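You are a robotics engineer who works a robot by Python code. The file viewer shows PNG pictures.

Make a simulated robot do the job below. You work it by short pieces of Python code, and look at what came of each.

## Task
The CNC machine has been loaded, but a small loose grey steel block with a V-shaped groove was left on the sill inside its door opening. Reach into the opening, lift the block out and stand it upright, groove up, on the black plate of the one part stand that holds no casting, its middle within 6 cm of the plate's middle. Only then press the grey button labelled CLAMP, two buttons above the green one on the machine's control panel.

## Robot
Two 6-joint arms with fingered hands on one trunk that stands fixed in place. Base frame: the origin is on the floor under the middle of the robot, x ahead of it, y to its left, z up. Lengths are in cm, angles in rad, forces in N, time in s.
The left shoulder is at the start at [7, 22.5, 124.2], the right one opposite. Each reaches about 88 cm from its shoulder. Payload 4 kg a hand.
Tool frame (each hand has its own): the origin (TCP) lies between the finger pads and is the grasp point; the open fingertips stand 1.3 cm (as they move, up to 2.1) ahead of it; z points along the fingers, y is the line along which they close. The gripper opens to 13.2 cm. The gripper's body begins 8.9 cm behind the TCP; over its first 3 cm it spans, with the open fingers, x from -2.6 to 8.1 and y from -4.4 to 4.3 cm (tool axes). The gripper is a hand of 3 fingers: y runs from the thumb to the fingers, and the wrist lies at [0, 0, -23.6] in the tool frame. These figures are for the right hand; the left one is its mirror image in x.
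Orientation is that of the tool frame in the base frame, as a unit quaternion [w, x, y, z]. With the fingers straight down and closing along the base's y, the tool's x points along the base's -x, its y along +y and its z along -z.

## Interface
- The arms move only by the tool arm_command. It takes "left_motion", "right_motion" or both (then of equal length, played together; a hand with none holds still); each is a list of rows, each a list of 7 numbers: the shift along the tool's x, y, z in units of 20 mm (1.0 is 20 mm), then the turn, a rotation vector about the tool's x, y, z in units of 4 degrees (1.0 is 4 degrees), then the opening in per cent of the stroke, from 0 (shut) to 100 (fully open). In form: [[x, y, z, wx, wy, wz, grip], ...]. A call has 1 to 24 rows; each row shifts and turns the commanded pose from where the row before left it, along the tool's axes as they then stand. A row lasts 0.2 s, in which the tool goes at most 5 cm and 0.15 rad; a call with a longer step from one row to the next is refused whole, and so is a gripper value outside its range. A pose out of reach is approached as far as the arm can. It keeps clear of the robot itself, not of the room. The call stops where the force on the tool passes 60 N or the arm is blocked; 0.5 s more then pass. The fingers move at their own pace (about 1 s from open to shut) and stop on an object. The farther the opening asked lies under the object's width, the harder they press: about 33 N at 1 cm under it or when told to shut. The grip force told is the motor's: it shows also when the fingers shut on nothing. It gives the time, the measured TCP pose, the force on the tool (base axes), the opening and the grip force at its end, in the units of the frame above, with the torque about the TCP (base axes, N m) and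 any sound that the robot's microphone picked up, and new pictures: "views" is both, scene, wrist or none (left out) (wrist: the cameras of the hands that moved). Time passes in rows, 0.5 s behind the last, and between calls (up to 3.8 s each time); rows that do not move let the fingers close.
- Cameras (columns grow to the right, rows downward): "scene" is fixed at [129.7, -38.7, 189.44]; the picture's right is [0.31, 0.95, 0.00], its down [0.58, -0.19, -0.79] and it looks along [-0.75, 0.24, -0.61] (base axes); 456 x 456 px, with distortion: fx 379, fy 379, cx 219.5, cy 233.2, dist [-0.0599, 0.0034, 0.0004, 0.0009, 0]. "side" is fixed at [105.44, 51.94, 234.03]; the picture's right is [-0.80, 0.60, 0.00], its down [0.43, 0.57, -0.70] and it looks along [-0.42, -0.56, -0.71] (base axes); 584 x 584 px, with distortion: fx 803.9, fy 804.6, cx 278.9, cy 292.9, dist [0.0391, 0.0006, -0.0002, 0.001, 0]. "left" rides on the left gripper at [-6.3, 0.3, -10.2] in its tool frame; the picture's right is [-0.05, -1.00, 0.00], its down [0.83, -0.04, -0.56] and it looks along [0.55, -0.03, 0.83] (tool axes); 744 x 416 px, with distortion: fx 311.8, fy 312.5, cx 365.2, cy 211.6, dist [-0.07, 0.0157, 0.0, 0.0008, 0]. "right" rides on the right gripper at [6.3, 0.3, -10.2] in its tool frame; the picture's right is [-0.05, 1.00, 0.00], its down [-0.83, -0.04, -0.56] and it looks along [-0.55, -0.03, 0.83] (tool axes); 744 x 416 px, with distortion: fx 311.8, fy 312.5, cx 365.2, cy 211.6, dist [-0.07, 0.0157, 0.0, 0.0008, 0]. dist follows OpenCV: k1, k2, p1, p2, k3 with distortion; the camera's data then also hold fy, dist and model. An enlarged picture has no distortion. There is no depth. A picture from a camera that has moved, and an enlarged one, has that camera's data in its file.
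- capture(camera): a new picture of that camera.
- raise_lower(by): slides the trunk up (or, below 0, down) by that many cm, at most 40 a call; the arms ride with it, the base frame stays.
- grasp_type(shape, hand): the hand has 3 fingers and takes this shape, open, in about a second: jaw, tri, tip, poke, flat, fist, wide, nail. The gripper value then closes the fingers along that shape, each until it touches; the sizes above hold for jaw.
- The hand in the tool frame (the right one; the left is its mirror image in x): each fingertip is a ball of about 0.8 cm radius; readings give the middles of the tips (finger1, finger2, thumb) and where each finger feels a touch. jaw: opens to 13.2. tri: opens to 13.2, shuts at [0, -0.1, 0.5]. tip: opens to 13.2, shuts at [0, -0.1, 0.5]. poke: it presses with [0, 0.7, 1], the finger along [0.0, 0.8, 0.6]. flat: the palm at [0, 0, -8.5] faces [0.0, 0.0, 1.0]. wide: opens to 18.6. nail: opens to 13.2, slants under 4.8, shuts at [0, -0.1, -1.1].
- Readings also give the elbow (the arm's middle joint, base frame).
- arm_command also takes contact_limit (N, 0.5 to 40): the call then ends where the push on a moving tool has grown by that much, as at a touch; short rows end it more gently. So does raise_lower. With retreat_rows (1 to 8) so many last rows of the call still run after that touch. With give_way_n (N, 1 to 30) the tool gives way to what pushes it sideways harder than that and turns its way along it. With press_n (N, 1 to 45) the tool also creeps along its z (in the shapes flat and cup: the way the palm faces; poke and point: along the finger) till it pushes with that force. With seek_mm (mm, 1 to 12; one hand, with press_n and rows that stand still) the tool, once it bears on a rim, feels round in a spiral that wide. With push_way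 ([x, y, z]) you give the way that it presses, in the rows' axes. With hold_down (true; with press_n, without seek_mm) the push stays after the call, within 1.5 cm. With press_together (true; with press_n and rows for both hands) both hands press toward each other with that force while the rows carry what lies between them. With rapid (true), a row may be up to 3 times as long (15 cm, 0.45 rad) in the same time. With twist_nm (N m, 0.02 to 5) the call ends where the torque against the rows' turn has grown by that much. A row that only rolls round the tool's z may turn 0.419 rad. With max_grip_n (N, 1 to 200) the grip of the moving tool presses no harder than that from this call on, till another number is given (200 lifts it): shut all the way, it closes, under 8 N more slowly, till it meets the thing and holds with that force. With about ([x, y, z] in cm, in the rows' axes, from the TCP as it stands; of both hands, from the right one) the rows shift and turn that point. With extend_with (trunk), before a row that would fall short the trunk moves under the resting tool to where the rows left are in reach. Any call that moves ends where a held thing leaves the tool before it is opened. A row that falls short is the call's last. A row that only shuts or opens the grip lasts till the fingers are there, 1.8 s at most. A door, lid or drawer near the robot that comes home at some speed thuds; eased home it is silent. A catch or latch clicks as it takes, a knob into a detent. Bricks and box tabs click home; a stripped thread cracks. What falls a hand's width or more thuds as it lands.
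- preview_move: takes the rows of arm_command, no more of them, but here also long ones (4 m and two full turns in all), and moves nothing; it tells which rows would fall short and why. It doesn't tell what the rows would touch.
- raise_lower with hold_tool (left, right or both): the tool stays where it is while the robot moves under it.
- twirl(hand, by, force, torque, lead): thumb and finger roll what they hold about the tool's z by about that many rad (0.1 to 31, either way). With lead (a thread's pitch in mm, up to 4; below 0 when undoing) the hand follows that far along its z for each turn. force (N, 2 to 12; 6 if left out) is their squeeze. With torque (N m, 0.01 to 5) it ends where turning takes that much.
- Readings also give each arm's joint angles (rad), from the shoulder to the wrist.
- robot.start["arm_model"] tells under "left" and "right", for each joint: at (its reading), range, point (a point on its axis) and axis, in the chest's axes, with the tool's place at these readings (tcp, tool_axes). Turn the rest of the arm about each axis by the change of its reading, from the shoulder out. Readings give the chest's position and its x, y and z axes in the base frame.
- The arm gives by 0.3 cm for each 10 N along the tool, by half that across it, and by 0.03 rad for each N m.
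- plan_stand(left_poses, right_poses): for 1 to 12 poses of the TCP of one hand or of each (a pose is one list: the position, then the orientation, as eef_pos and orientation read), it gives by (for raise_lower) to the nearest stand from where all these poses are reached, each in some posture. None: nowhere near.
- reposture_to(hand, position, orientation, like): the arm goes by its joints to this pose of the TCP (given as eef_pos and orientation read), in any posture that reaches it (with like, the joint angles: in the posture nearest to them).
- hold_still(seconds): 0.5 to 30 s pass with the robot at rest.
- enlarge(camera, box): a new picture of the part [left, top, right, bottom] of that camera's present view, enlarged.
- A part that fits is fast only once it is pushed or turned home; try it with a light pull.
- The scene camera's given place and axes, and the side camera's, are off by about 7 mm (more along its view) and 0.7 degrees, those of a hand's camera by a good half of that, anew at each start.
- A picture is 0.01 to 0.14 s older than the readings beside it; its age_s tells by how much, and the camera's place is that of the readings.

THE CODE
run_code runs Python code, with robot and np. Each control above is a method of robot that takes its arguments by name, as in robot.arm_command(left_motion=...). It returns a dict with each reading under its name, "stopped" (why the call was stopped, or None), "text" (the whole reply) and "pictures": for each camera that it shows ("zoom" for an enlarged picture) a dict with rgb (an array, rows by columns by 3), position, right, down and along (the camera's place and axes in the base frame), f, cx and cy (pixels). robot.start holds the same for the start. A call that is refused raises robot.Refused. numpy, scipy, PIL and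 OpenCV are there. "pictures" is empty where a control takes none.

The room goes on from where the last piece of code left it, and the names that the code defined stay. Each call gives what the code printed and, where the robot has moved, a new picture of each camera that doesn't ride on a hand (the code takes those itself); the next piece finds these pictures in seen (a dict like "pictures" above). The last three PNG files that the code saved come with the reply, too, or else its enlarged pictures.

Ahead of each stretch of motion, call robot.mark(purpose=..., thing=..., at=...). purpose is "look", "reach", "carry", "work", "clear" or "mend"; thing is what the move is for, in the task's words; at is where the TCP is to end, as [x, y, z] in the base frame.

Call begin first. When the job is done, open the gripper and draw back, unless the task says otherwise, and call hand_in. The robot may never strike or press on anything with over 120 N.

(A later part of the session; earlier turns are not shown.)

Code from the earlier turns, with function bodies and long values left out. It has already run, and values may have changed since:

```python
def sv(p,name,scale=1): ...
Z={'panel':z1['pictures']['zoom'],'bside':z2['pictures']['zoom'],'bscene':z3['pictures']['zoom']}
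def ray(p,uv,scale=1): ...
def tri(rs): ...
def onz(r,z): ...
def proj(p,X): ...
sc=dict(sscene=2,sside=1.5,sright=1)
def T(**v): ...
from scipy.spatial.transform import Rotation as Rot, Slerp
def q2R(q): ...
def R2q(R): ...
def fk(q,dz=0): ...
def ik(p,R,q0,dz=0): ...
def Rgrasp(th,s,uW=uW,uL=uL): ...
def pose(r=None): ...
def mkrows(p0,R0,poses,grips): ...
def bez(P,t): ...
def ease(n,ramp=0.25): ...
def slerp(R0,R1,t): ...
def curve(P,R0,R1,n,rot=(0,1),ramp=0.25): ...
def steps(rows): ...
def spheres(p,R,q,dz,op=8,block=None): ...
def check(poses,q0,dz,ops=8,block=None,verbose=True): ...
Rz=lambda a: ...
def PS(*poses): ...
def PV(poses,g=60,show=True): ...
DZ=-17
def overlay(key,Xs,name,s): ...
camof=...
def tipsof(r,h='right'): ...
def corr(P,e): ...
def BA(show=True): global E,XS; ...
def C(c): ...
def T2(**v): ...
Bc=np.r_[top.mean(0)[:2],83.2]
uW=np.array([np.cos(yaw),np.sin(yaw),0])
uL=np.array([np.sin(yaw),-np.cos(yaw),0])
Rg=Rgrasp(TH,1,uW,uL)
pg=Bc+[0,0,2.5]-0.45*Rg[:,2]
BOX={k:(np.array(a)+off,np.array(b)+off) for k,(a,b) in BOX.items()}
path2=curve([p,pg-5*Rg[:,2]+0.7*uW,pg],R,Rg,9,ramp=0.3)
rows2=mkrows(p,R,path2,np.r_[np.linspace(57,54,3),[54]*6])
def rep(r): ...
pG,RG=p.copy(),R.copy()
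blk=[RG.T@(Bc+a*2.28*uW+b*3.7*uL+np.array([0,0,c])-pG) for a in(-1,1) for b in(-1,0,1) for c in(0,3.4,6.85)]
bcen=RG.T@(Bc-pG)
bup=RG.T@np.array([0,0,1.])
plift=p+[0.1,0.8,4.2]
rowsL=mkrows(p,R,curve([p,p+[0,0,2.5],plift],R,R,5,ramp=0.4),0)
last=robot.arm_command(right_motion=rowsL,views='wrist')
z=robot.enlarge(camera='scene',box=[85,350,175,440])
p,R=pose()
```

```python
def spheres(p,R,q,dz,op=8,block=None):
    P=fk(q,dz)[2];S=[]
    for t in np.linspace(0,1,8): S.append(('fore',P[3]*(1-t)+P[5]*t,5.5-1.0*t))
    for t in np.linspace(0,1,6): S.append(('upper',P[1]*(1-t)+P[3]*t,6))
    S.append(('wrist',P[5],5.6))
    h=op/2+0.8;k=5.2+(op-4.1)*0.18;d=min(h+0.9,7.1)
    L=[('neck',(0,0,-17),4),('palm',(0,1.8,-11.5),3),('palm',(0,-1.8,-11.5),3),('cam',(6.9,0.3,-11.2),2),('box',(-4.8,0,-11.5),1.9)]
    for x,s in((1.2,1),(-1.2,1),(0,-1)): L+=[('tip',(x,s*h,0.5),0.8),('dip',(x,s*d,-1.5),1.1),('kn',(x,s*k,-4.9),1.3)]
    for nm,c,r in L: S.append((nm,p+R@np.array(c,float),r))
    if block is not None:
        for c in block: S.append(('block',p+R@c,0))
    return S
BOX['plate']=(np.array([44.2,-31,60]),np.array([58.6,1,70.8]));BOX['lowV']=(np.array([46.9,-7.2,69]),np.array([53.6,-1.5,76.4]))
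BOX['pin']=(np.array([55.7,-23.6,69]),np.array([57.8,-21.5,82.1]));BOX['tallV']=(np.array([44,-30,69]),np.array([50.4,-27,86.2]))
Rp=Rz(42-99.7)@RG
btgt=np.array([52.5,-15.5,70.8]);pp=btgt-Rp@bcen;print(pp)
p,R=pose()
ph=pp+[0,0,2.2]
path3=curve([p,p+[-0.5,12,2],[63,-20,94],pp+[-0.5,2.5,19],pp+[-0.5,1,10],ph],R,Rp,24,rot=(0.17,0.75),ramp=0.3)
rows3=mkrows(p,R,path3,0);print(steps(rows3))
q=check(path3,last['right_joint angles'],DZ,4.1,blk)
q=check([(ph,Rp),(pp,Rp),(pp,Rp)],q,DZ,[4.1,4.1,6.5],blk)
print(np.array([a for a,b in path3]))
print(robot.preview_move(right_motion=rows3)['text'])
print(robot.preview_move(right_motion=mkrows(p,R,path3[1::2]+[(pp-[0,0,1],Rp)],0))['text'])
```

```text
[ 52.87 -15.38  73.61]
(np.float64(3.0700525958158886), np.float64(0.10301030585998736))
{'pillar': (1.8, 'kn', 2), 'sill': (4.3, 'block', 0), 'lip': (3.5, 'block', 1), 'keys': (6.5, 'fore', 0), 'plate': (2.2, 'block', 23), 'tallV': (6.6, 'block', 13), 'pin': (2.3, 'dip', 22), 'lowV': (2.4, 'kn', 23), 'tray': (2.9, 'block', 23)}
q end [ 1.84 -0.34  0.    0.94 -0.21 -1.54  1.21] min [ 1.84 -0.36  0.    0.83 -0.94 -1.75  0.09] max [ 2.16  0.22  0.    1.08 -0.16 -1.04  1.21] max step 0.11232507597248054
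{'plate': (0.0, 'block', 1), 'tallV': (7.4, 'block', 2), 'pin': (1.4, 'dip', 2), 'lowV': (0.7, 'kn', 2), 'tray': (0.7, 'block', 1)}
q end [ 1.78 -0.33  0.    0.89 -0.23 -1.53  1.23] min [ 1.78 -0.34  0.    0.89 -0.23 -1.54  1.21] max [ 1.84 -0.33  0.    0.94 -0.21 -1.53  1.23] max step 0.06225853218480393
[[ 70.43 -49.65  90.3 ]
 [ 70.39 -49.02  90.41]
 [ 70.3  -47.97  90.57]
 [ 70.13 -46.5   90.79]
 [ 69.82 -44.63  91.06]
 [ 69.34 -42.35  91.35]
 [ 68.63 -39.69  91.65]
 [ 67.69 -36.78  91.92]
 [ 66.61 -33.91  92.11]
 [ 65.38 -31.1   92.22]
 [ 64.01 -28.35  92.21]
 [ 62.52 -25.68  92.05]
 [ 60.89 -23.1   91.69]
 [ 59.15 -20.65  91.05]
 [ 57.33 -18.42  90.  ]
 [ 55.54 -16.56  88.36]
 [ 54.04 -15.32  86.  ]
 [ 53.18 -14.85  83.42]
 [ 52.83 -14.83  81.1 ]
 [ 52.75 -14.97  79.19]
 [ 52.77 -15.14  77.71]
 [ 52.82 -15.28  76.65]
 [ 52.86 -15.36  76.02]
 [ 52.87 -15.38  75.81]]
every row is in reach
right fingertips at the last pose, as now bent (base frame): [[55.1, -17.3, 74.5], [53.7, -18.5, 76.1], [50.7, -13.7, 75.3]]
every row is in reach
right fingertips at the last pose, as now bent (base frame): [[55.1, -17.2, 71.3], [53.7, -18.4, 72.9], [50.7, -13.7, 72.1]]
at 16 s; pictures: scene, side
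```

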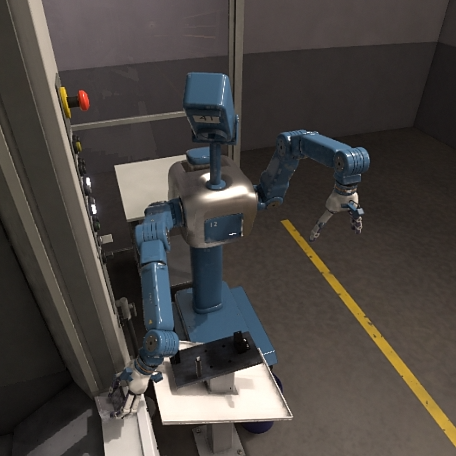

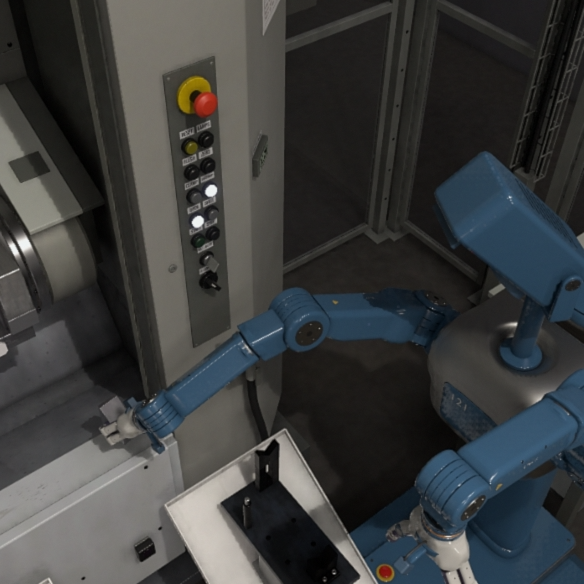

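```python
robot.mark(purpose='carry',thing='grey steel V-block',at=[float(a) for a in pp])
last=robot.arm_command(right_motion=rows3,views='wrist');rep(last)
Z['w5']=last['pictures']['right'];sc['w5']=1.5;camof['w5']='right'
p,R=pose();print(p-ph,Rot.from_matrix(R@Rp.T).as_rotvec()*57.3,'up',R@bup)
holes=[XS[k] for k in('h1','h2','h3','h4','pin','c+x-y','c-x+y')]
overlay(C('w5'),holes,'w5.png',1.5)
z=robot.enlarge(camera='scene',box=[160,310,270,420]);Z['c6']=z['pictures']['zoom'];sv(Z['c6'],'c6.png',2)
z=robot.enlarge(camera='side',box=[200,434,350,584]);Z['s6']=z['pictures']['zoom'];sv(Z['s6'],'s6.png',1.5)
```

```text
time_s: 21.8
right_eef_pos: [52.74, -15.46, 75.63]
right_orientation: [0.132, 0.871, 0.336, -0.333]
right_contact_force: [-0.3, 1.2, -15.6]
right_ft_torque: [0.06, -0.03, -0.02]
right_opening: 4.1
right_gripper_force: 33.3
right_shape: jaw
right_fingertips: [[1.22, 2.93, 0.46], [-1.14, 2.9, 0.51], [0.08, -2.61, 0.39]]
right_touch: [[1.17, 2.41, 0.54], [-1.13, 2.41, 0.45], [0.01, -2.22, 0.41]]
right_joint angles: [1.845, -0.342, 0.0, 0.962, -0.206, -1.524, 1.22]
right_elbow: [37.01, -11.71, 112.67]
right joints allow a turn about the tool's z of: [1.745, -4.189]
trunk travel left (down, up): [-60.5, 23.5]
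[-0.13 -0.08 -0.18] [-0.23 -0.03  0.23] up [-0.  0.  1.]
w5.png [ 47.95 -17.54  70.99] [492.01 242.75]
w5.png [ 47.96 -10.54  70.94] [308.06 191.62]
w5.png [ 54.92 -17.55  70.9 ] [622.83 161.58]
w5.png [ 54.89 -10.55  70.77] [397.61  45.07]
w5.png [ 56.77 -22.52  81.92] [818.72 537.54]
w5.png [ 58.46 -30.91  70.49] [882.97 224.02]
w5.png [44.53  0.84 70.81] [-296.96   96.72]
at 22 s; pictures: scene, side, w5.png, c6.png, s6.png
```

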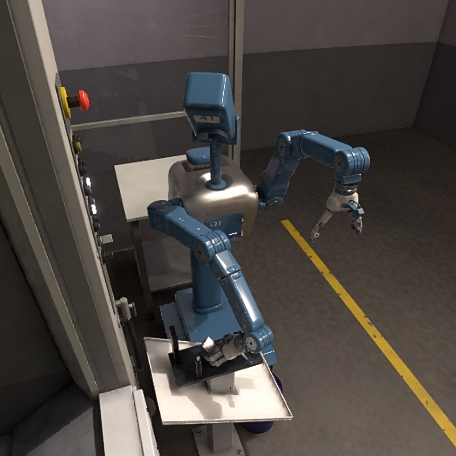

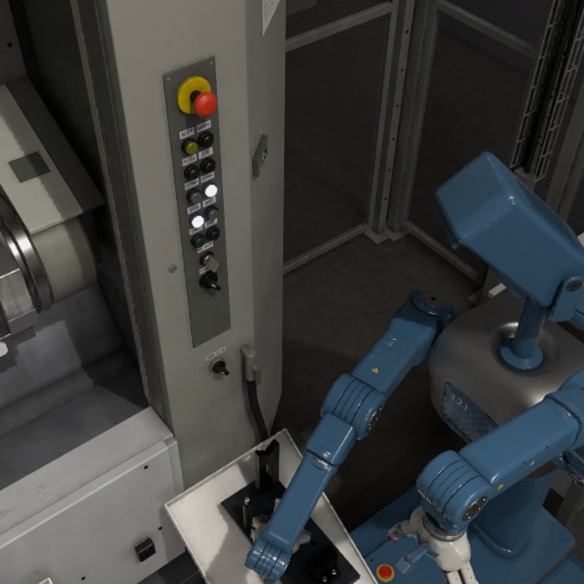

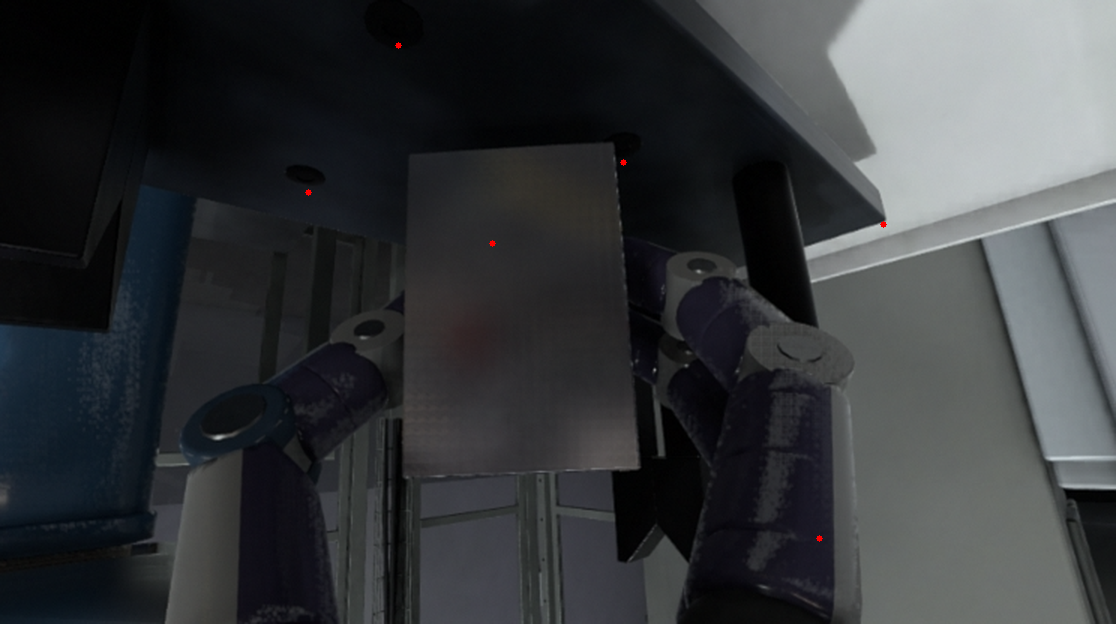

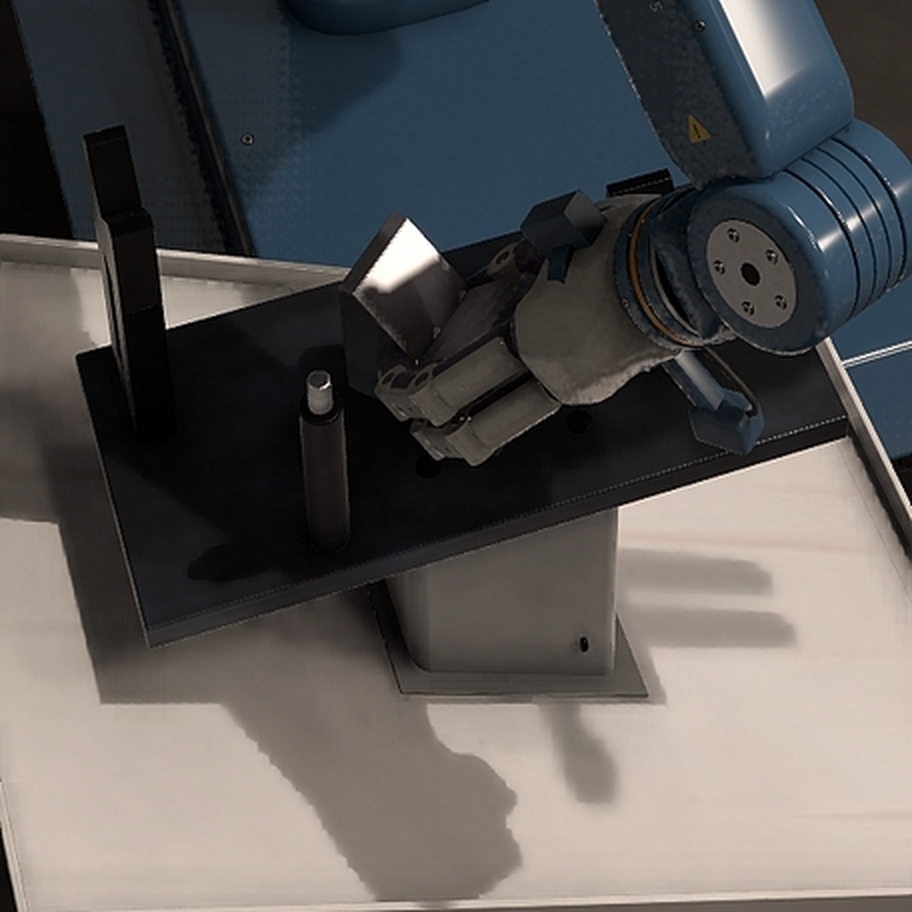

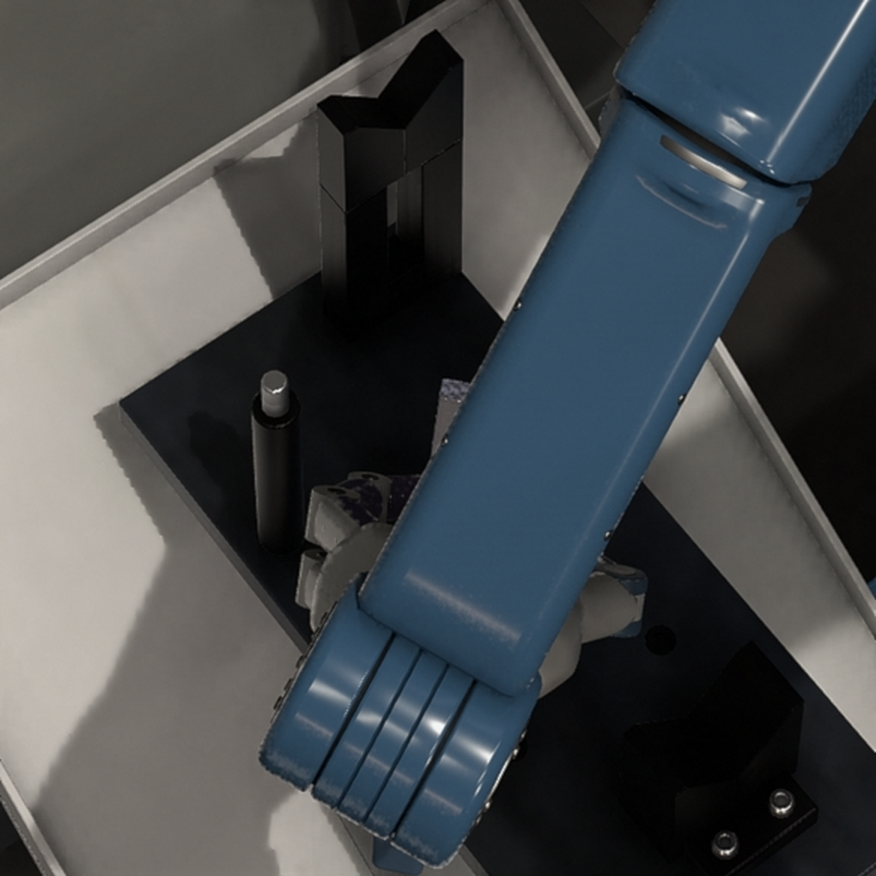

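```python
p,R=pose()
zs=np.cumsum([0.4,0.6,0.6,0.4,0.25,0.2,0.2,0.2,0.2,0.2,0.2,0.2])
rows4=mkrows(p,R,[(p-[0,0,a],R) for a in zs],0)
robot.mark(purpose='carry',thing='grey steel V-block',at=[float(p[0]),float(p[1]),73.0])
last=robot.arm_command(right_motion=rows4,contact_limit=10,views='wrist');rep(last)
sv(last['pictures']['right'],'w6.png',1.5)
z=robot.enlarge(camera='scene',box=[180,320,260,400]);Z['c7']=z['pictures']['zoom'];sv(Z['c7'],'c7.png',2)
```

```text
time_s: 23.7
right_eef_pos: [52.7, -15.53, 73.78]
right_orientation: [0.132, 0.871, 0.336, -0.333]
right_contact_force: [0.3, -2.4, -9.6]
right_ft_torque: [-0.02, 0.07, 0.0]
right_opening: 4.11
right_gripper_force: 32.6
right_shape: jaw
right_fingertips: [[1.22, 2.93, 0.46], [-1.14, 2.9, 0.51], [0.08, -2.61, 0.39]]
right_touch: [[1.19, 2.41, 0.54], [-1.15, 2.44, 0.5], [0.08, -2.17, 0.39]]
right_joint angles: [1.787, -0.335, 0.0, 0.916, -0.225, -1.522, 1.232]
right_elbow: [37.61, -11.84, 111.17]
right joints allow a turn about the tool's z of: [1.745, -4.189]
trunk travel left (down, up): [-60.6, 23.4]
stopped in row 7 (right hand): the force on the tool changed by as much as was asked; the commanded pose now lies on the row's line, as far along as the tool got
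at 24 s; pictures: scene, side, w6.png, c7.png
```

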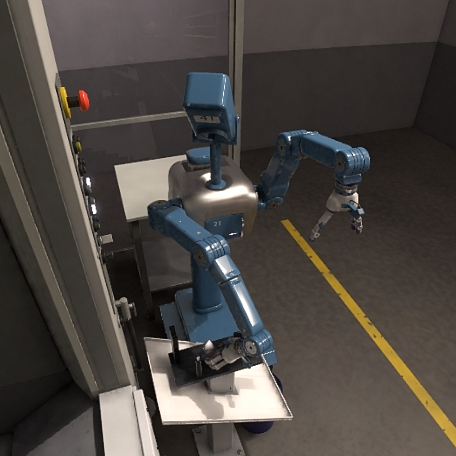

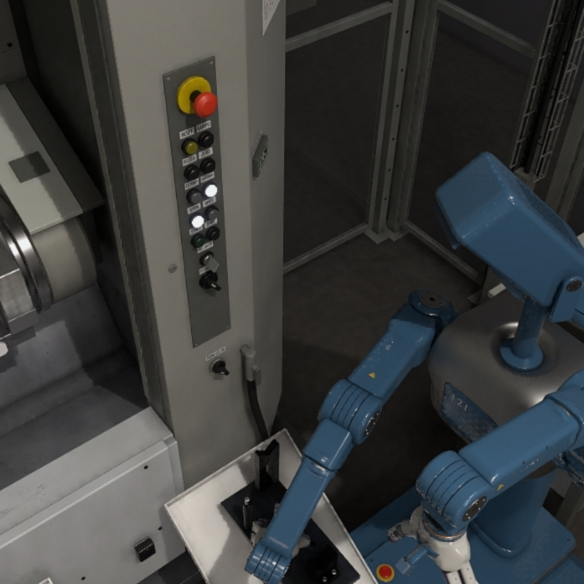

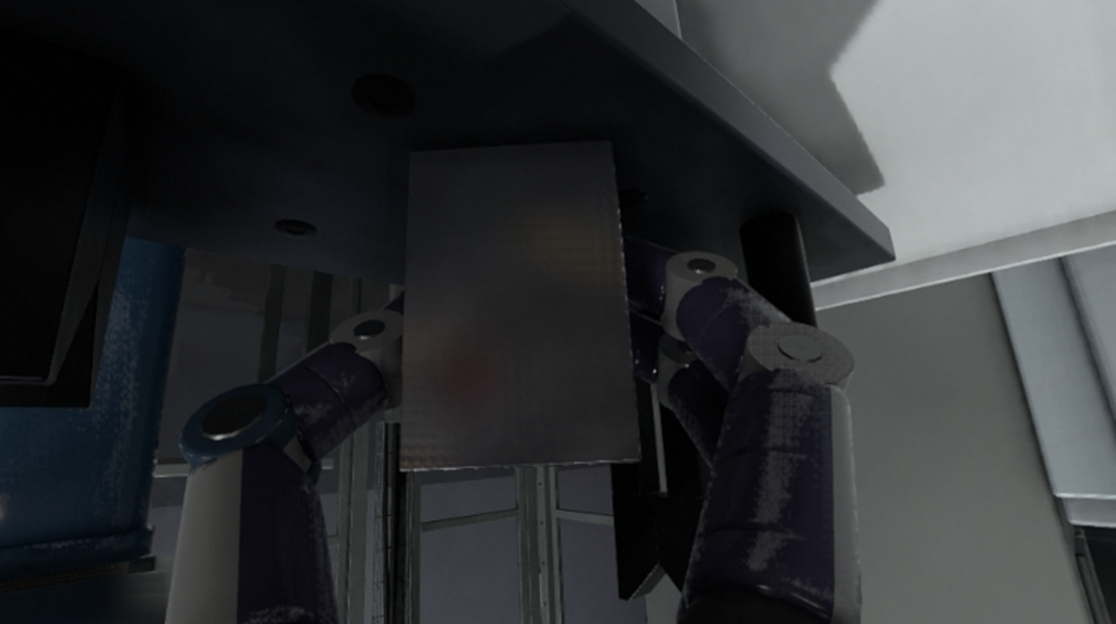

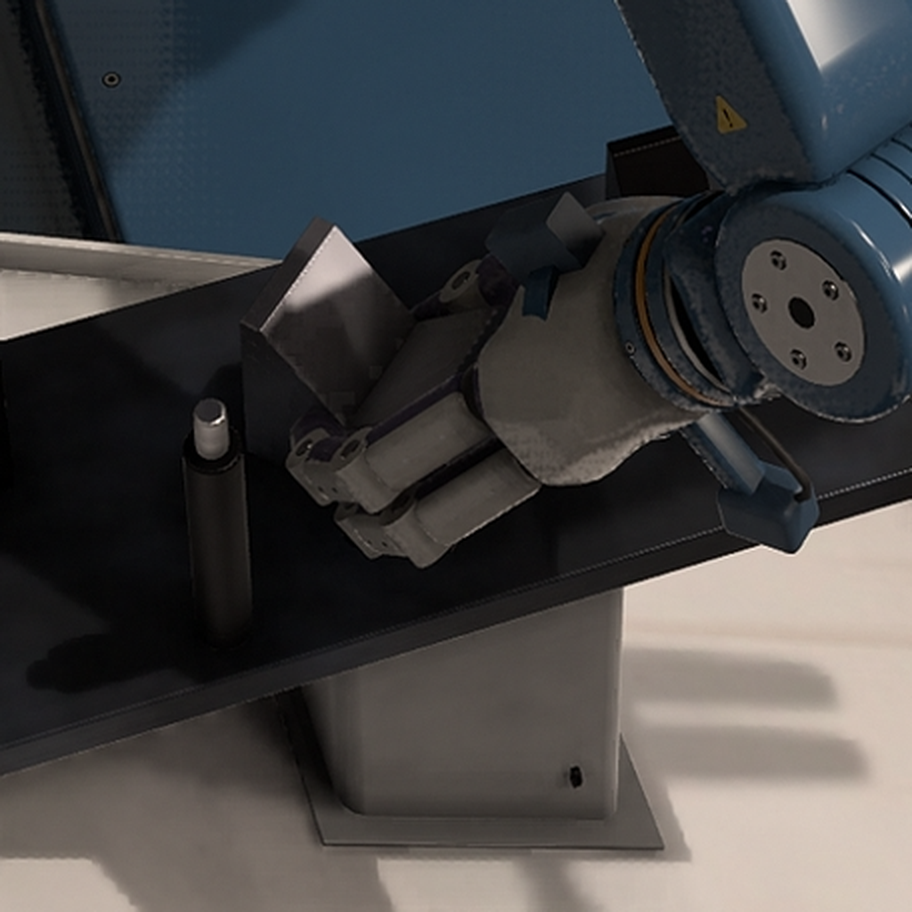

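```python
p,R=pose()
robot.mark(purpose='carry',thing='grey steel V-block',at=[float(a) for a in p-[0,0,0.2]])
last=robot.arm_command(right_motion=mkrows(p,R,[(p-[0,0,0.1],R),(p-[0,0,0.2],R)],0));print(last['right_eef_pos'],last['right_contact_force'],last['right_ft_torque'])
if last['right_contact_force'][2]>-7:
    p,R=pose()
    back=-R[:,2].copy();back[2]=0;back/=np.linalg.norm(back)
    pup=p+4*back+[0,0,10]
    robot.mark(purpose='clear',thing='grey steel V-block',at=[float(a) for a in pup])
    last=robot.arm_command(right_motion=[[0,0,0,0,0,0,48]],views='wrist');rep(last)
    sv(last['pictures']['right'],'w7.png',1.5)
    p,R=pose()
    path5=curve([p,p+[0,0,5]+1.0*back,pup],R,R,7,ramp=0.35)
    check(path5,last['right_joint angles'],DZ,6.4)
    print(robot.preview_move(right_motion=mkrows(p,R,path5,48))['text'])
```

```text
[52.71, -15.52, 73.76] [0.2, -2.4, -4.3] [-0.03, 0.05, 0.04]
time_s: 26.9
right_eef_pos: [52.65, -15.49, 73.79]
right_orientation: [0.133, 0.871, 0.336, -0.332]
right_contact_force: [0.1, 0.1, 0.3]
right_mean force: [0.27, -0.08, -2.59]
right_ft_torque: [-0.01, -0.03, 0.02]
right_opening: 6.39
right_gripper_force: 0.1
right_shape: jaw
right_fingertips: [[1.24, 3.99, 0.48], [-1.24, 4.08, 0.51], [0.03, -4.04, 0.34]]
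right_joint angles: [1.785, -0.335, 0.0, 0.913, -0.225, -1.522, 1.234]
right_elbow: [37.43, -11.83, 110.67]
right joints allow a turn about the tool's z of: [1.745, -4.189]
trunk travel left (down, up): [-60.6, 23.4]
{'plate': (1.5, 'tip', 0), 'pin': (1.4, 'dip', 0), 'lowV': (1.1, 'kn', 0), 'tray': (2.2, 'tip', 0)}
q end [ 1.88 -0.36  0.    0.73 -0.19 -1.78  1.17] min [ 1.8  -0.36  0.    0.73 -0.22 -1.78  1.17] max [ 1.89 -0.34  0.    0.93 -0.19 -1.53  1.23] max step 0.06785595226527752
every row is in reach
right fingertips at the last pose, as now bent (base frame): [[58.8, -15.4, 82.2], [57.4, -16.6, 83.8], [52.7, -10.0, 83.0]]
at 27 s; pictures: scene, side, w7.png
```

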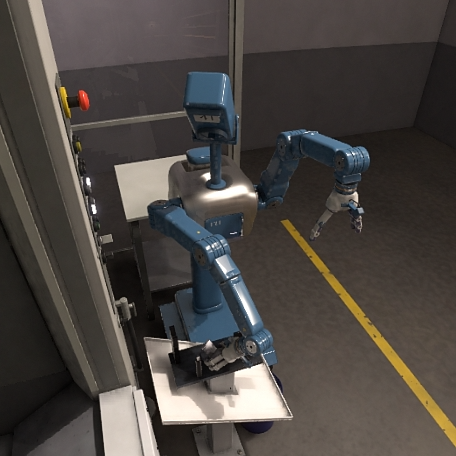

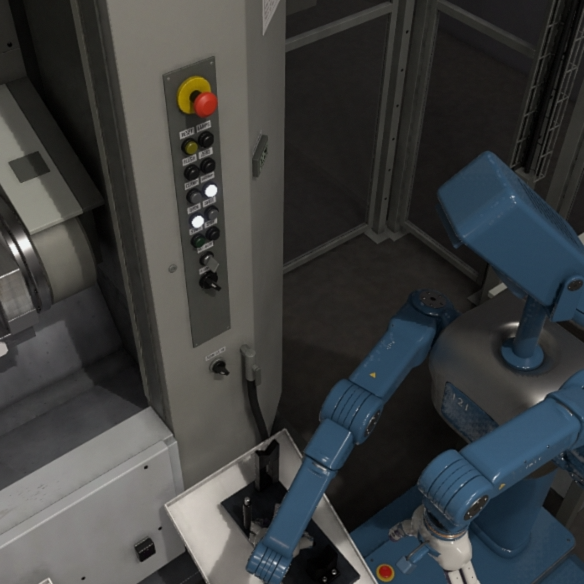

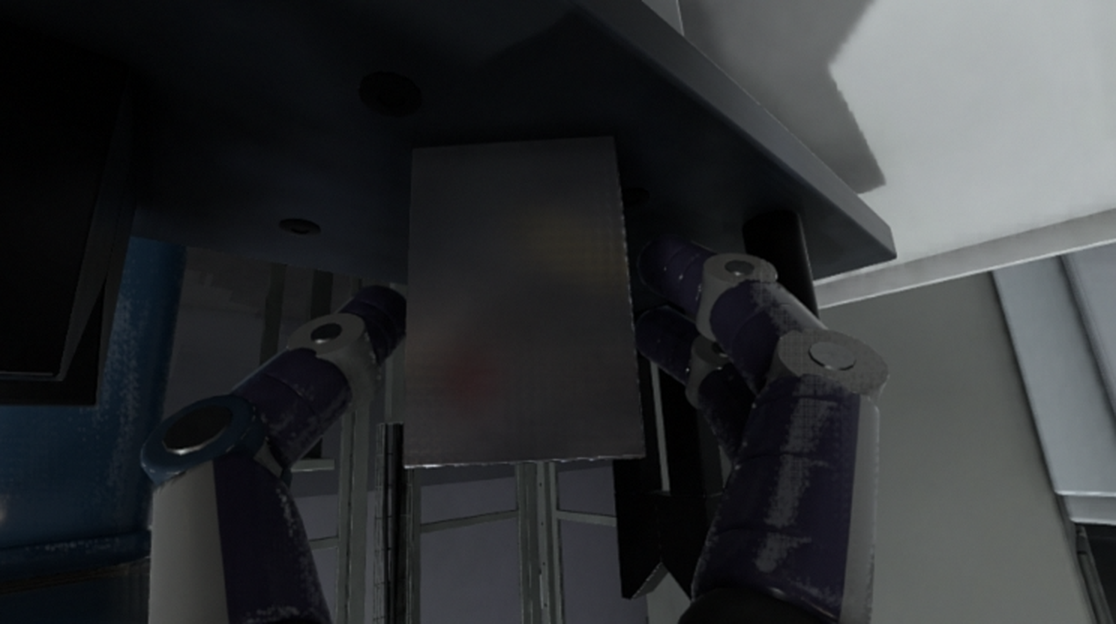

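```python
Bt0=XS['clamp'].copy();print(Bt0)
def Rpress(yawd=0,pitchd=0,roll=0):
    z=Rz(yawd)@Rot.from_rotvec([np.radians(pitchd),0,0]).as_matrix()@np.array([0,-1.,0])
    y=Rz(yawd)@np.array([1.,0,0]);R=np.c_[np.cross(y,z),y,z]
    return R@Rot.from_rotvec([0,0,np.radians(roll)]).as_matrix()
for dz in (-17,-7,0,5):
    for yw,pt in ((0,0),(0,15),(-10,10),(10,10)):
        R=Rpress(yw,pt);pb=Bt0-R@[0,0,1.3]
        q,e=ik(pb,R,[2.8,0,0,1.3,-1.5,-1.5,0],dz);q2,e2=ik(pb+[0,7,0],R,q,dz)
        print(dz,yw,pt,'z',R[:,2],round(e,2),q,round(e2,2),q2)
for yw,pt in ((0,0),(0,15),(0,25),(-10,10),(10,10)):
    R=Rpress(yw,pt);pb=Bt0-R@[0,0,1.3]
    print(yw,pt,PS((pb,R)),PS((pb,R),(pb+[0,6,0],R)))
```

```text
[ 50.83 -43.34 146.35]
-17 0 0 z [ 0. -1.  0.] 0.0 [ 2.9  -0.08  0.    1.11 -1.5  -1.61 -0.19] 0.0 [ 2.88 -0.22  0.    1.05 -1.38 -1.68 -0.23]
-17 0 15 z [ 0.   -0.97 -0.26] 0.0 [ 2.78 -0.05  0.    0.72 -1.3  -1.73 -0.44] 0.0 [ 2.73 -0.17  0.    0.62 -1.24 -1.83 -0.47]
-17 -10 10 z [-0.17 -0.97 -0.17] 0.0 [ 2.6  -0.05  0.    0.5  -1.47 -1.85 -0.48] 0.0 [ 2.48 -0.16  0.    0.25 -1.49 -1.97 -0.6 ]
-17 10 10 z [ 0.17 -0.97 -0.17] 0.54 [ 2.97 -0.07  0.    1.05 -1.29 -1.52 -0.34] 0.18 [ 2.97 -0.2   0.    1.03 -1.17 -1.58 -0.34]
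-7 0 0 z [ 0. -1.  0.] 0.0 [ 2.95 -0.11  0.    1.5  -1.46 -1.58  0.14] 0.0 [ 2.94 -0.28  0.    1.44 -1.29 -1.61  0.1 ]
-7 0 15 z [ 0.   -0.97 -0.26] 0.0 [ 2.94 -0.07  0.    1.28 -1.24 -1.61 -0.06] 0.0 [ 2.92 -0.22  0.    1.23 -1.1  -1.67 -0.07]
-7 -10 10 z [-0.17 -0.97 -0.17] 0.0 [ 2.8  -0.07  0.    1.15 -1.34 -1.78 -0.02] 0.0 [ 2.78 -0.21  0.    1.1  -1.22 -1.85 -0.03]
-7 10 10 z [ 0.17 -0.97 -0.17] 2.32 [ 2.97 -0.09  0.    1.37 -1.3  -1.5  -0.03] 2.09 [ 2.97 -0.25  0.    1.34 -1.14 -1.54 -0.05]
0 0 0 z [ 0. -1.  0.] 0.0 [ 2.92 -0.13  0.    1.68 -1.44 -1.56  0.35] 0.0 [ 2.92 -0.34  0.    1.63 -1.24 -1.55  0.3 ]
0 0 15 z [ 0.   -0.97 -0.26] 0.0 [ 2.95 -0.09  0.    1.52 -1.23 -1.53  0.15] 0.0 [ 2.94 -0.27  0.    1.47 -1.04 -1.56  0.12]
0 -10 10 z [-0.17 -0.97 -0.17] 0.0 [ 2.81 -0.08  0.    1.39 -1.29 -1.72  0.21] 0.0 [ 2.8  -0.24  0.    1.34 -1.13 -1.77  0.18]
0 10 10 z [ 0.17 -0.97 -0.17] 2.29 [ 2.97 -0.11  0.    1.62 -1.33 -1.44  0.21] 2.22 [ 2.97 -0.31  0.    1.57 -1.12 -1.45  0.16]
5 0 0 z [ 0. -1.  0.] 0.0 [ 2.87 -0.14  0.    1.78 -1.43 -1.54  0.5 ] 0.0 [ 2.88 -0.37  0.    1.73 -1.2  -1.51  0.43]
5 0 15 z [ 0.   -0.97 -0.26] 0.0 [ 2.93 -0.1   0.    1.65 -1.22 -1.48  0.3 ] 0.0 [ 2.93 -0.3   0.    1.61 -1.01 -1.49  0.25]
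5 -10 10 z [-0.17 -0.97 -0.17] 0.0 [ 2.79 -0.09  0.    1.52 -1.26 -1.68  0.35] 0.0 [ 2.78 -0.27  0.    1.47 -1.08 -1.71  0.32]
5 10 10 z [ 0.17 -0.97 -0.17] 1.6 [ 2.97 -0.12  0.    1.79 -1.35 -1.38  0.38] 1.7 [ 2.97 -0.36  0.    1.73 -1.1  -1.36  0.31]
0 0 by: 20.0 by: 20.0
0 15 by: 20.0 by: 20.0
0 25 by: 20.0 by: 20.0
-10 10 by: 20.0 by: 20.0
10 10 by: 0.0 by: 0.0
at 27 s; pictures: scene, side
```

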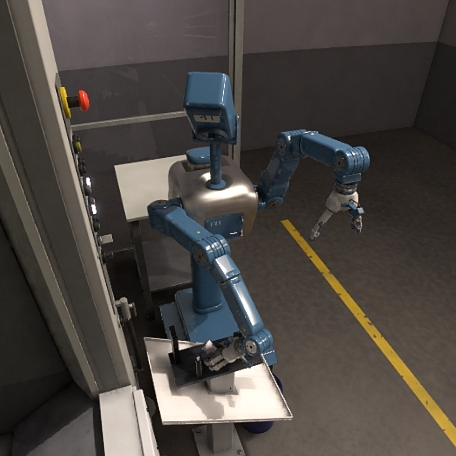

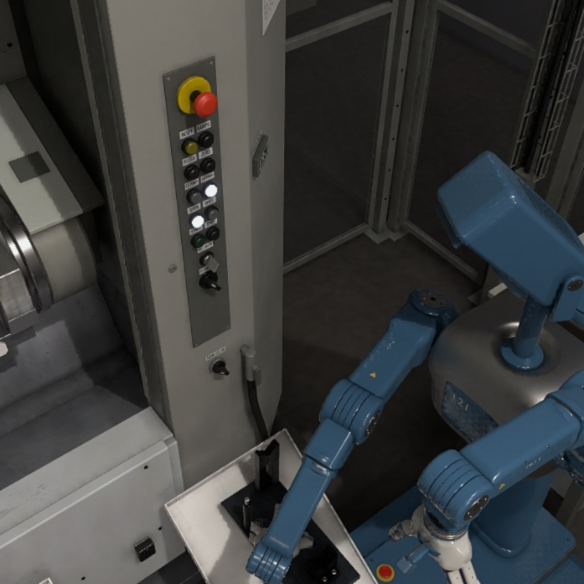

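```python
p,R=pose()
for up in (0,10,20,23):
    for yw,pt in ((0,0),(0,10),(-8,8)):
        Rb=Rpress(yw,pt);u=np.array([0,0,-up]);pb=Bt0-Rb@[0,0,1.3]+u
        ppr=pb+[0,4.5,0]
        pa=curve([pup,pup+[0,-8,15],ppr+[0,3,-10],ppr],R,Rb,14,rot=(0.05,0.9),ramp=0.01)
        print(up,yw,pt,PV([(pup,R)]+pa+[(pb,Rb),(pb-[0,1,0],Rb)],48)[:260])
```

```text
0 0 0 right hand would fall short: row 5, 6, 7, 8, 9, 10, 11, 12, 13, 14, 15, 16, 17 (row 5: the arm would meet the robot's body; short by 4.0 cm and 0.087 rad; another posture of the arm reaches the last pose; with extend_with the robot looks for a place from which
0 0 10 right hand would fall short: row 5, 6, 7, 8, 9, 10, 11, 12, 13, 14, 15, 16, 17 (row 5: the arm would meet the robot's body; short by 3.9 cm and 0.07 rad; another posture of the arm reaches the last pose; with extend_with the robot looks for a place from which 
0 -8 8 right hand would fall short: row 6, 7, 8, 9, 10, 11, 12, 13, 14, 15, 16, 17 (row 6: the arm would meet the robot's body; short by 3.5 cm and 0.052 rad; another posture of the arm reaches the last pose; with extend_with the robot looks for a place from which th
10 0 0 right hand would fall short: row 5, 6, 7, 8, 9, 10, 11, 12, 13, 14, 15, 16, 17 (row 5: the arm would meet the robot's body; short by 3.3 cm and 0.07 rad; another posture of the arm reaches the last pose; with extend_with the robot looks for a place from which 
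10 0 10 right hand would fall short: row 5, 6, 7, 8, 9, 10, 11, 12, 13, 14, 15, 16, 17 (row 5: the arm would meet the robot's body; short by 3.4 cm and 0.07 rad; another posture of the arm reaches the last pose; with extend_with the robot looks for a place from which 
10 -8 8 right hand would fall short: row 6, 7, 8, 9, 10, 11, 12, 13, 14, 15, 16, 17 (row 6: the arm would meet the robot's body; short by 3.2 cm and 0.07 rad; another posture of the arm reaches the last pose; with extend_with the robot looks for a place from which the
20 0 0 right hand would fall short: row 5, 6, 7, 8, 9, 10, 11, 12, 13, 14, 15, 16, 17 (row 5: the arm would meet the robot's body; short by 2.7 cm and 0.07 rad; another posture of the arm reaches the last pose; with extend_with the robot looks for a place from which 
20 0 10 right hand would fall short: row 5, 6, 7, 8, 9, 10, 11, 12, 13, 14, 15, 16, 17 (row 5: the arm would meet the robot's body; short by 2.9 cm and 0.07 rad; another posture of the arm reaches the last pose; with extend_with the robot looks for a place from which 
20 -8 8 right hand would fall short: row 6, 7, 8, 9, 10, 11, 12, 13, 14, 15, 16, 17 (row 6: the arm would meet the robot's body; short by 2.7 cm and 0.07 rad; another posture of the arm reaches the last pose; with extend_with the robot looks for a place from which the
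23 0 0 right hand would fall short: row 5, 6, 7, 8, 9, 10, 11, 12, 13, 14, 15, 16, 17 (row 5: the arm would meet the robot's body; short by 2.6 cm and 0.07 rad; another posture of the arm reaches the last pose; with extend_with the robot looks for a place from which 
23 0 10 right hand would fall short: row 5, 6, 7, 8, 9, 10, 11, 12, 13, 14, 15, 16, 17 (row 5: the arm would meet the robot's body; short by 2.8 cm and 0.07 rad; another posture of the arm reaches the last pose; with extend_with the robot looks for a place from which 
23 -8 8 right hand would fall short: row 6, 7, 8, 9, 10, 11, 12, 13, 14, 15, 16, 17 (row 6: the arm would meet the robot's body; short by 2.4 cm and 0.052 rad; another posture of the arm reaches the last pose; with extend_with the robot looks for a place from which th
at 27 s; pictures: scene, side
```

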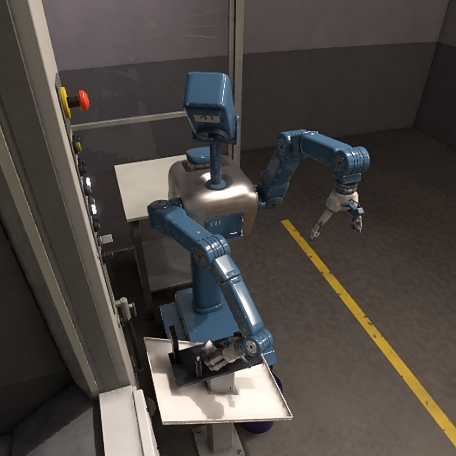

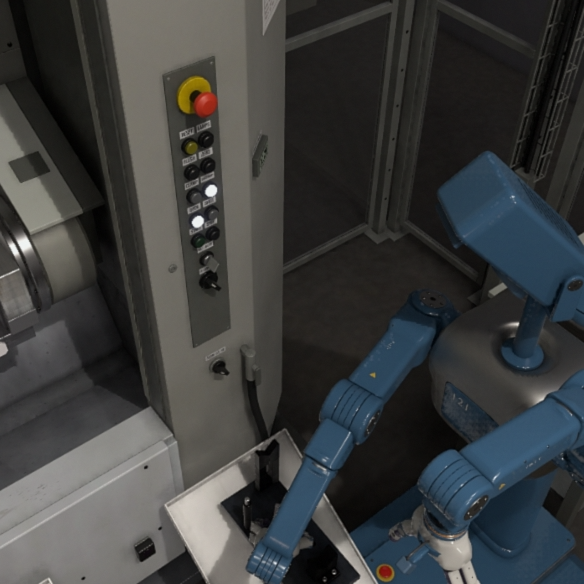

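```python
p,R=pose()
for up in (0,20):
    for yw,pt in ((0,0),(0,10),(-8,8)):
        Rb=Rpress(yw,pt);u=np.array([0,0,-up]);pb=Bt0-Rb@[0,0,1.3]+u
        ppr=pb+[0,4,0]
        pa=curve([pup,pup+[0,-16,8],ppr+[2,3,-18],ppr],R,Rb,14,rot=(0.15,0.95),ramp=0.01)
        print(up,yw,pt,PV([(pup,R)]+pa+[(pb,Rb),(pb-[0,1,0],Rb)],48)[:200])
        if pt==10:
            q=np.array(last['right_joint angles'])
            for i,(a,b) in enumerate([(pup,R)]+pa):
                q,e=ik(a,b,q,DZ);print('  ',i+1,a,q,fk(q,DZ)[2][5],round(e,2))
```

```text
0 0 0 every row is in reach
0 0 10 every row is in reach
   1 [ 55.65 -12.81  83.76] [ 1.88 -0.36  0.    0.73 -0.19 -1.78  1.17] [ 67.21  -2.05 101.34] 0.0
   2 [ 55.58 -16.89  86.58] [ 2.   -0.3   0.    0.88 -0.22 -1.73  1.11] [ 67.15  -6.13 104.17] 0.0
   3 [ 55.42 -20.26  90.24] [ 2.1  -0.25  0.    0.97 -0.25 -1.72  1.06] [ 66.98  -9.5  107.82] 0.0
   4 [ 55.18 -23.05  94.36] [ 2.18 -0.23  0.    1.03 -0.34 -1.75  0.98] [ 66.4 -10.7 111.1] 0.0
   5 [ 54.9  -25.39  98.74] [ 2.26 -0.22  0.    1.07 -0.43 -1.78  0.89] [ 65.59 -11.36 114.48] 0.0
   6 [ 54.59 -27.4  103.29] [ 2.34 -0.22  0.    1.11 -0.52 -1.81  0.8 ] [ 64.61 -11.79 117.94] 0.0
   7 [ 54.25 -29.15 107.94] [ 2.42 -0.22  0.    1.13 -0.62 -1.83  0.7 ] [ 63.47 -12.08 121.44] 0.0
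   8 [ 53.9  -30.7  112.66] [ 2.5  -0.21  0.    1.15 -0.71 -1.85  0.59] [ 62.17 -12.28 124.95] 0.0
   9 [ 53.52 -32.07 117.43] [ 2.57 -0.21  0.    1.16 -0.81 -1.85  0.47] [ 60.74 -12.46 128.47] 0.0
   10 [ 53.12 -33.3  122.24] [ 2.64 -0.21  0.    1.16 -0.9  -1.85  0.35] [ 59.17 -12.64 131.99] 0.0
   11 [ 52.71 -34.42 127.08] [ 2.7  -0.2   0.    1.15 -1.   -1.83  0.22] [ 57.49 -12.87 135.52] 0.0
   12 [ 52.28 -35.44 131.93] [ 2.76 -0.19  0.    1.13 -1.09 -1.8   0.09] [ 55.7  -13.16 139.06] 0.0
   13 [ 51.83 -36.37 136.81] [ 2.81 -0.18  0.    1.09 -1.17 -1.76 -0.05] [ 53.8  -13.54 142.61] 0.0
   14 [ 51.35 -37.24 141.69] [ 2.85 -0.17  0.    1.04 -1.24 -1.71 -0.19] [ 51.81 -14.04 146.18] 0.0
   15 [ 50.83 -38.06 146.57] [ 2.82 -0.14  0.    0.84 -1.3  -1.73 -0.36] [ 50.83 -14.79 150.68] 0.0
0 -8 8 every row is in reach
20 0 0 every row is in reach
20 0 10 every row is in reach
   1 [ 55.65 -12.81  83.76] [ 1.88 -0.36  0.    0.73 -0.19 -1.78  1.17] [ 67.21  -2.05 101.34] 0.0
   2 [ 55.61 -16.04  85.58] [ 1.97 -0.32  0.    0.86 -0.21 -1.73  1.13] [ 67.17  -5.28 103.16] 0.0
   3 [ 55.49 -19.08  87.7 ] [ 2.04 -0.27  0.    0.95 -0.24 -1.71  1.09] [ 67.05  -8.32 105.29] 0.0
   4 [ 55.29 -21.89  90.12] [ 2.1  -0.25  0.    1.01 -0.32 -1.7   1.02] [ 66.51  -9.55 106.86] 0.0
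   5 [ 55.02 -24.45  92.79] [ 2.17 -0.24  0.    1.08 -0.41 -1.7   0.96] [ 65.71 -10.43 108.53] 0.0
   6 [ 54.7  -26.76  95.68] [ 2.24 -0.24  0.    1.16 -0.5  -1.69  0.9 ] [ 64.72 -11.15 110.33] 0.0
   7 [ 54.33 -28.8   98.76] [ 2.31 -0.24  0.    1.23 -0.58 -1.68  0.84] [ 63.54 -11.73 112.26] 0.0
   8 [ 53.92 -30.6  101.98] [ 2.38 -0.24  0.    1.3  -0.66 -1.67  0.78] [ 62.2  -12.19 114.27] 0.0
   9 [ 53.49 -32.18 105.31] [ 2.46 -0.24  0.    1.37 -0.74 -1.65  0.72] [ 60.71 -12.56 116.35] 0.0
   10 [ 53.04 -33.55 108.73] [ 2.54 -0.24  0.    1.43 -0.82 -1.63  0.65] [ 59.09 -12.88 118.48] 0.0
   11 [ 52.58 -34.74 112.22] [ 2.62 -0.25  0.    1.49 -0.9  -1.61  0.58] [ 57.36 -13.18 120.66] 0.0
   12 [ 52.13 -35.76 115.76] [ 2.7  -0.25  0.    1.55 -0.98 -1.58  0.51] [ 55.54 -13.48 122.88] 0.0
   13 [ 51.68 -36.65 119.33] [ 2.78 -0.25  0.    1.6  -1.06 -1.54  0.44] [ 53.66 -13.82 125.13] 0.0
   14 [ 51.25 -37.41 122.94] [ 2.87 -0.25  0.    1.64 -1.13 -1.5   0.37] [ 51.71 -14.21 127.43] 0.0
   15 [ 50.83 -38.06 126.57] [ 2.92 -0.23  0.    1.61 -1.18 -1.51  0.28] [ 50.83 -14.79 130.67] 0.0
20 -8 8 every row is in reach
at 27 s; pictures: scene, side
```

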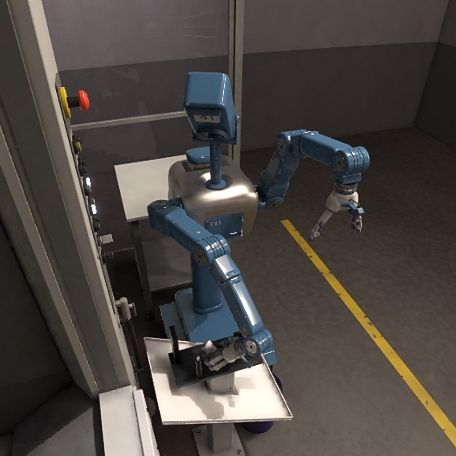

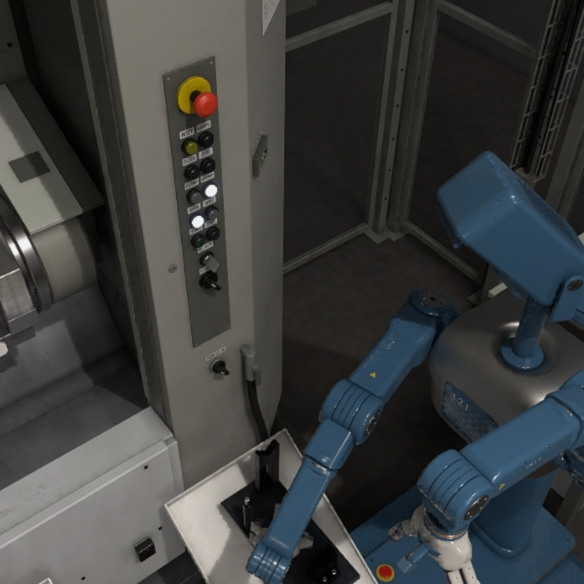

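```python
p,R=pose()
Rb=Rpress(0,0)
pmid=np.array([55.0,-21,96.]);Rmid=slerp(R,Rb,0.13)
path5=curve([p,p+[0.7,0.7,8],p+[2.5,2,14],pmid],R,Rmid,11,rot=(0.5,1),ramp=0.3)
rows5=mkrows(p,R,path5,48);print(steps(rows5))
check(path5,last['right_joint angles'],DZ,6.4)
pv=robot.preview_move(right_motion=rows5)['text'];print(pv)
if pv.startswith('every row'):
    robot.mark(purpose='clear',thing='grey steel V-block',at=[float(a) for a in pmid])
    last=robot.arm_command(right_motion=rows5);rep(last)
    if last['stopped'] is None:
        robot.mark(purpose='reach',thing='grey CLAMP button',at=[50.8,-42,146.4])
        last=robot.grasp_type(shape='poke',hand='right');rep(last)
    z=robot.enlarge(camera='scene',box=[165,315,265,415]);Z['c8']=z['pictures']['zoom'];sv(Z['c8'],'c8.png',2)
    z=robot.enlarge(camera='side',box=[190,400,374,584]);Z['s8']=z['pictures']['zoom'];sv(Z['s8'],'s8.png',1.5)
    Z['w8']=robot.capture(camera='right')['pictures']['right'];sv(Z['w8'],'w8.png',1.5)
```

```text
(np.float64(3.1076461759088265), np.float64(0.03905914765711431))
{'plate': (1.5, 'tip', 0), 'pin': (1.4, 'dip', 0), 'lowV': (1.1, 'kn', 0), 'tray': (2.2, 'tip', 0)}
q end [ 2.18 -0.29  0.    0.99 -0.35 -1.82  0.97] min [ 1.8  -0.35  0.    0.93 -0.35 -1.82  0.97] max [ 2.18 -0.29  0.    0.99 -0.18 -1.52  1.23] max step 0.057173613968287684
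every row is in reach
right fingertips at the last pose, as now bent (base frame): [[58.3, -23.4, 94.5], [57.1, -24.6, 96.3], [51.7, -18.6, 95.1]]
time_s: 29.5
right_eef_pos: [55.0, -21.19, 95.43]
right_orientation: [0.184, 0.84, 0.362, -0.359]
right_contact_force: [-0.3, -0.7, 0.3]
right_ft_torque: [0.01, 0.0, -0.01]
right_opening: 6.39
right_gripper_force: 0.0
right_shape: jaw
right_fingertips: [[1.24, 3.99, 0.48], [-1.24, 4.08, 0.51], [0.03, -4.04, 0.34]]
right_joint angles: [2.173, -0.288, 0.0, 0.993, -0.347, -1.806, 0.979]
right_elbow: [34.1, -13.16, 122.3]
right joints allow a turn about the tool's z of: [1.92, -3.84]
trunk travel left (down, up): [-60.6, 23.4]
time_s: 31.1
right_eef_pos: [54.98, -21.21, 95.35]
right_orientation: [0.186, 0.839, 0.364, -0.359]
right_contact_force: [0.0, 0.5, 0.4]
right_ft_torque: [0.01, 0.01, -0.02]
right_opening: 0.01
right_gripper_force: 0.1
right_shape: poke
right_fingertips: [[1.18, 1.49, -1.79], [-1.18, 1.64, -1.82], [0.03, 2.75, -1.42]]
right_joint angles: [2.175, -0.291, 0.0, 0.997, -0.347, -1.805, 0.977]
right_elbow: [34.06, -13.32, 122.35]
trunk travel left (down, up): [-60.6, 23.4]
at 31 s; pictures: scene, side, c8.png, s8.png, w8.png
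```

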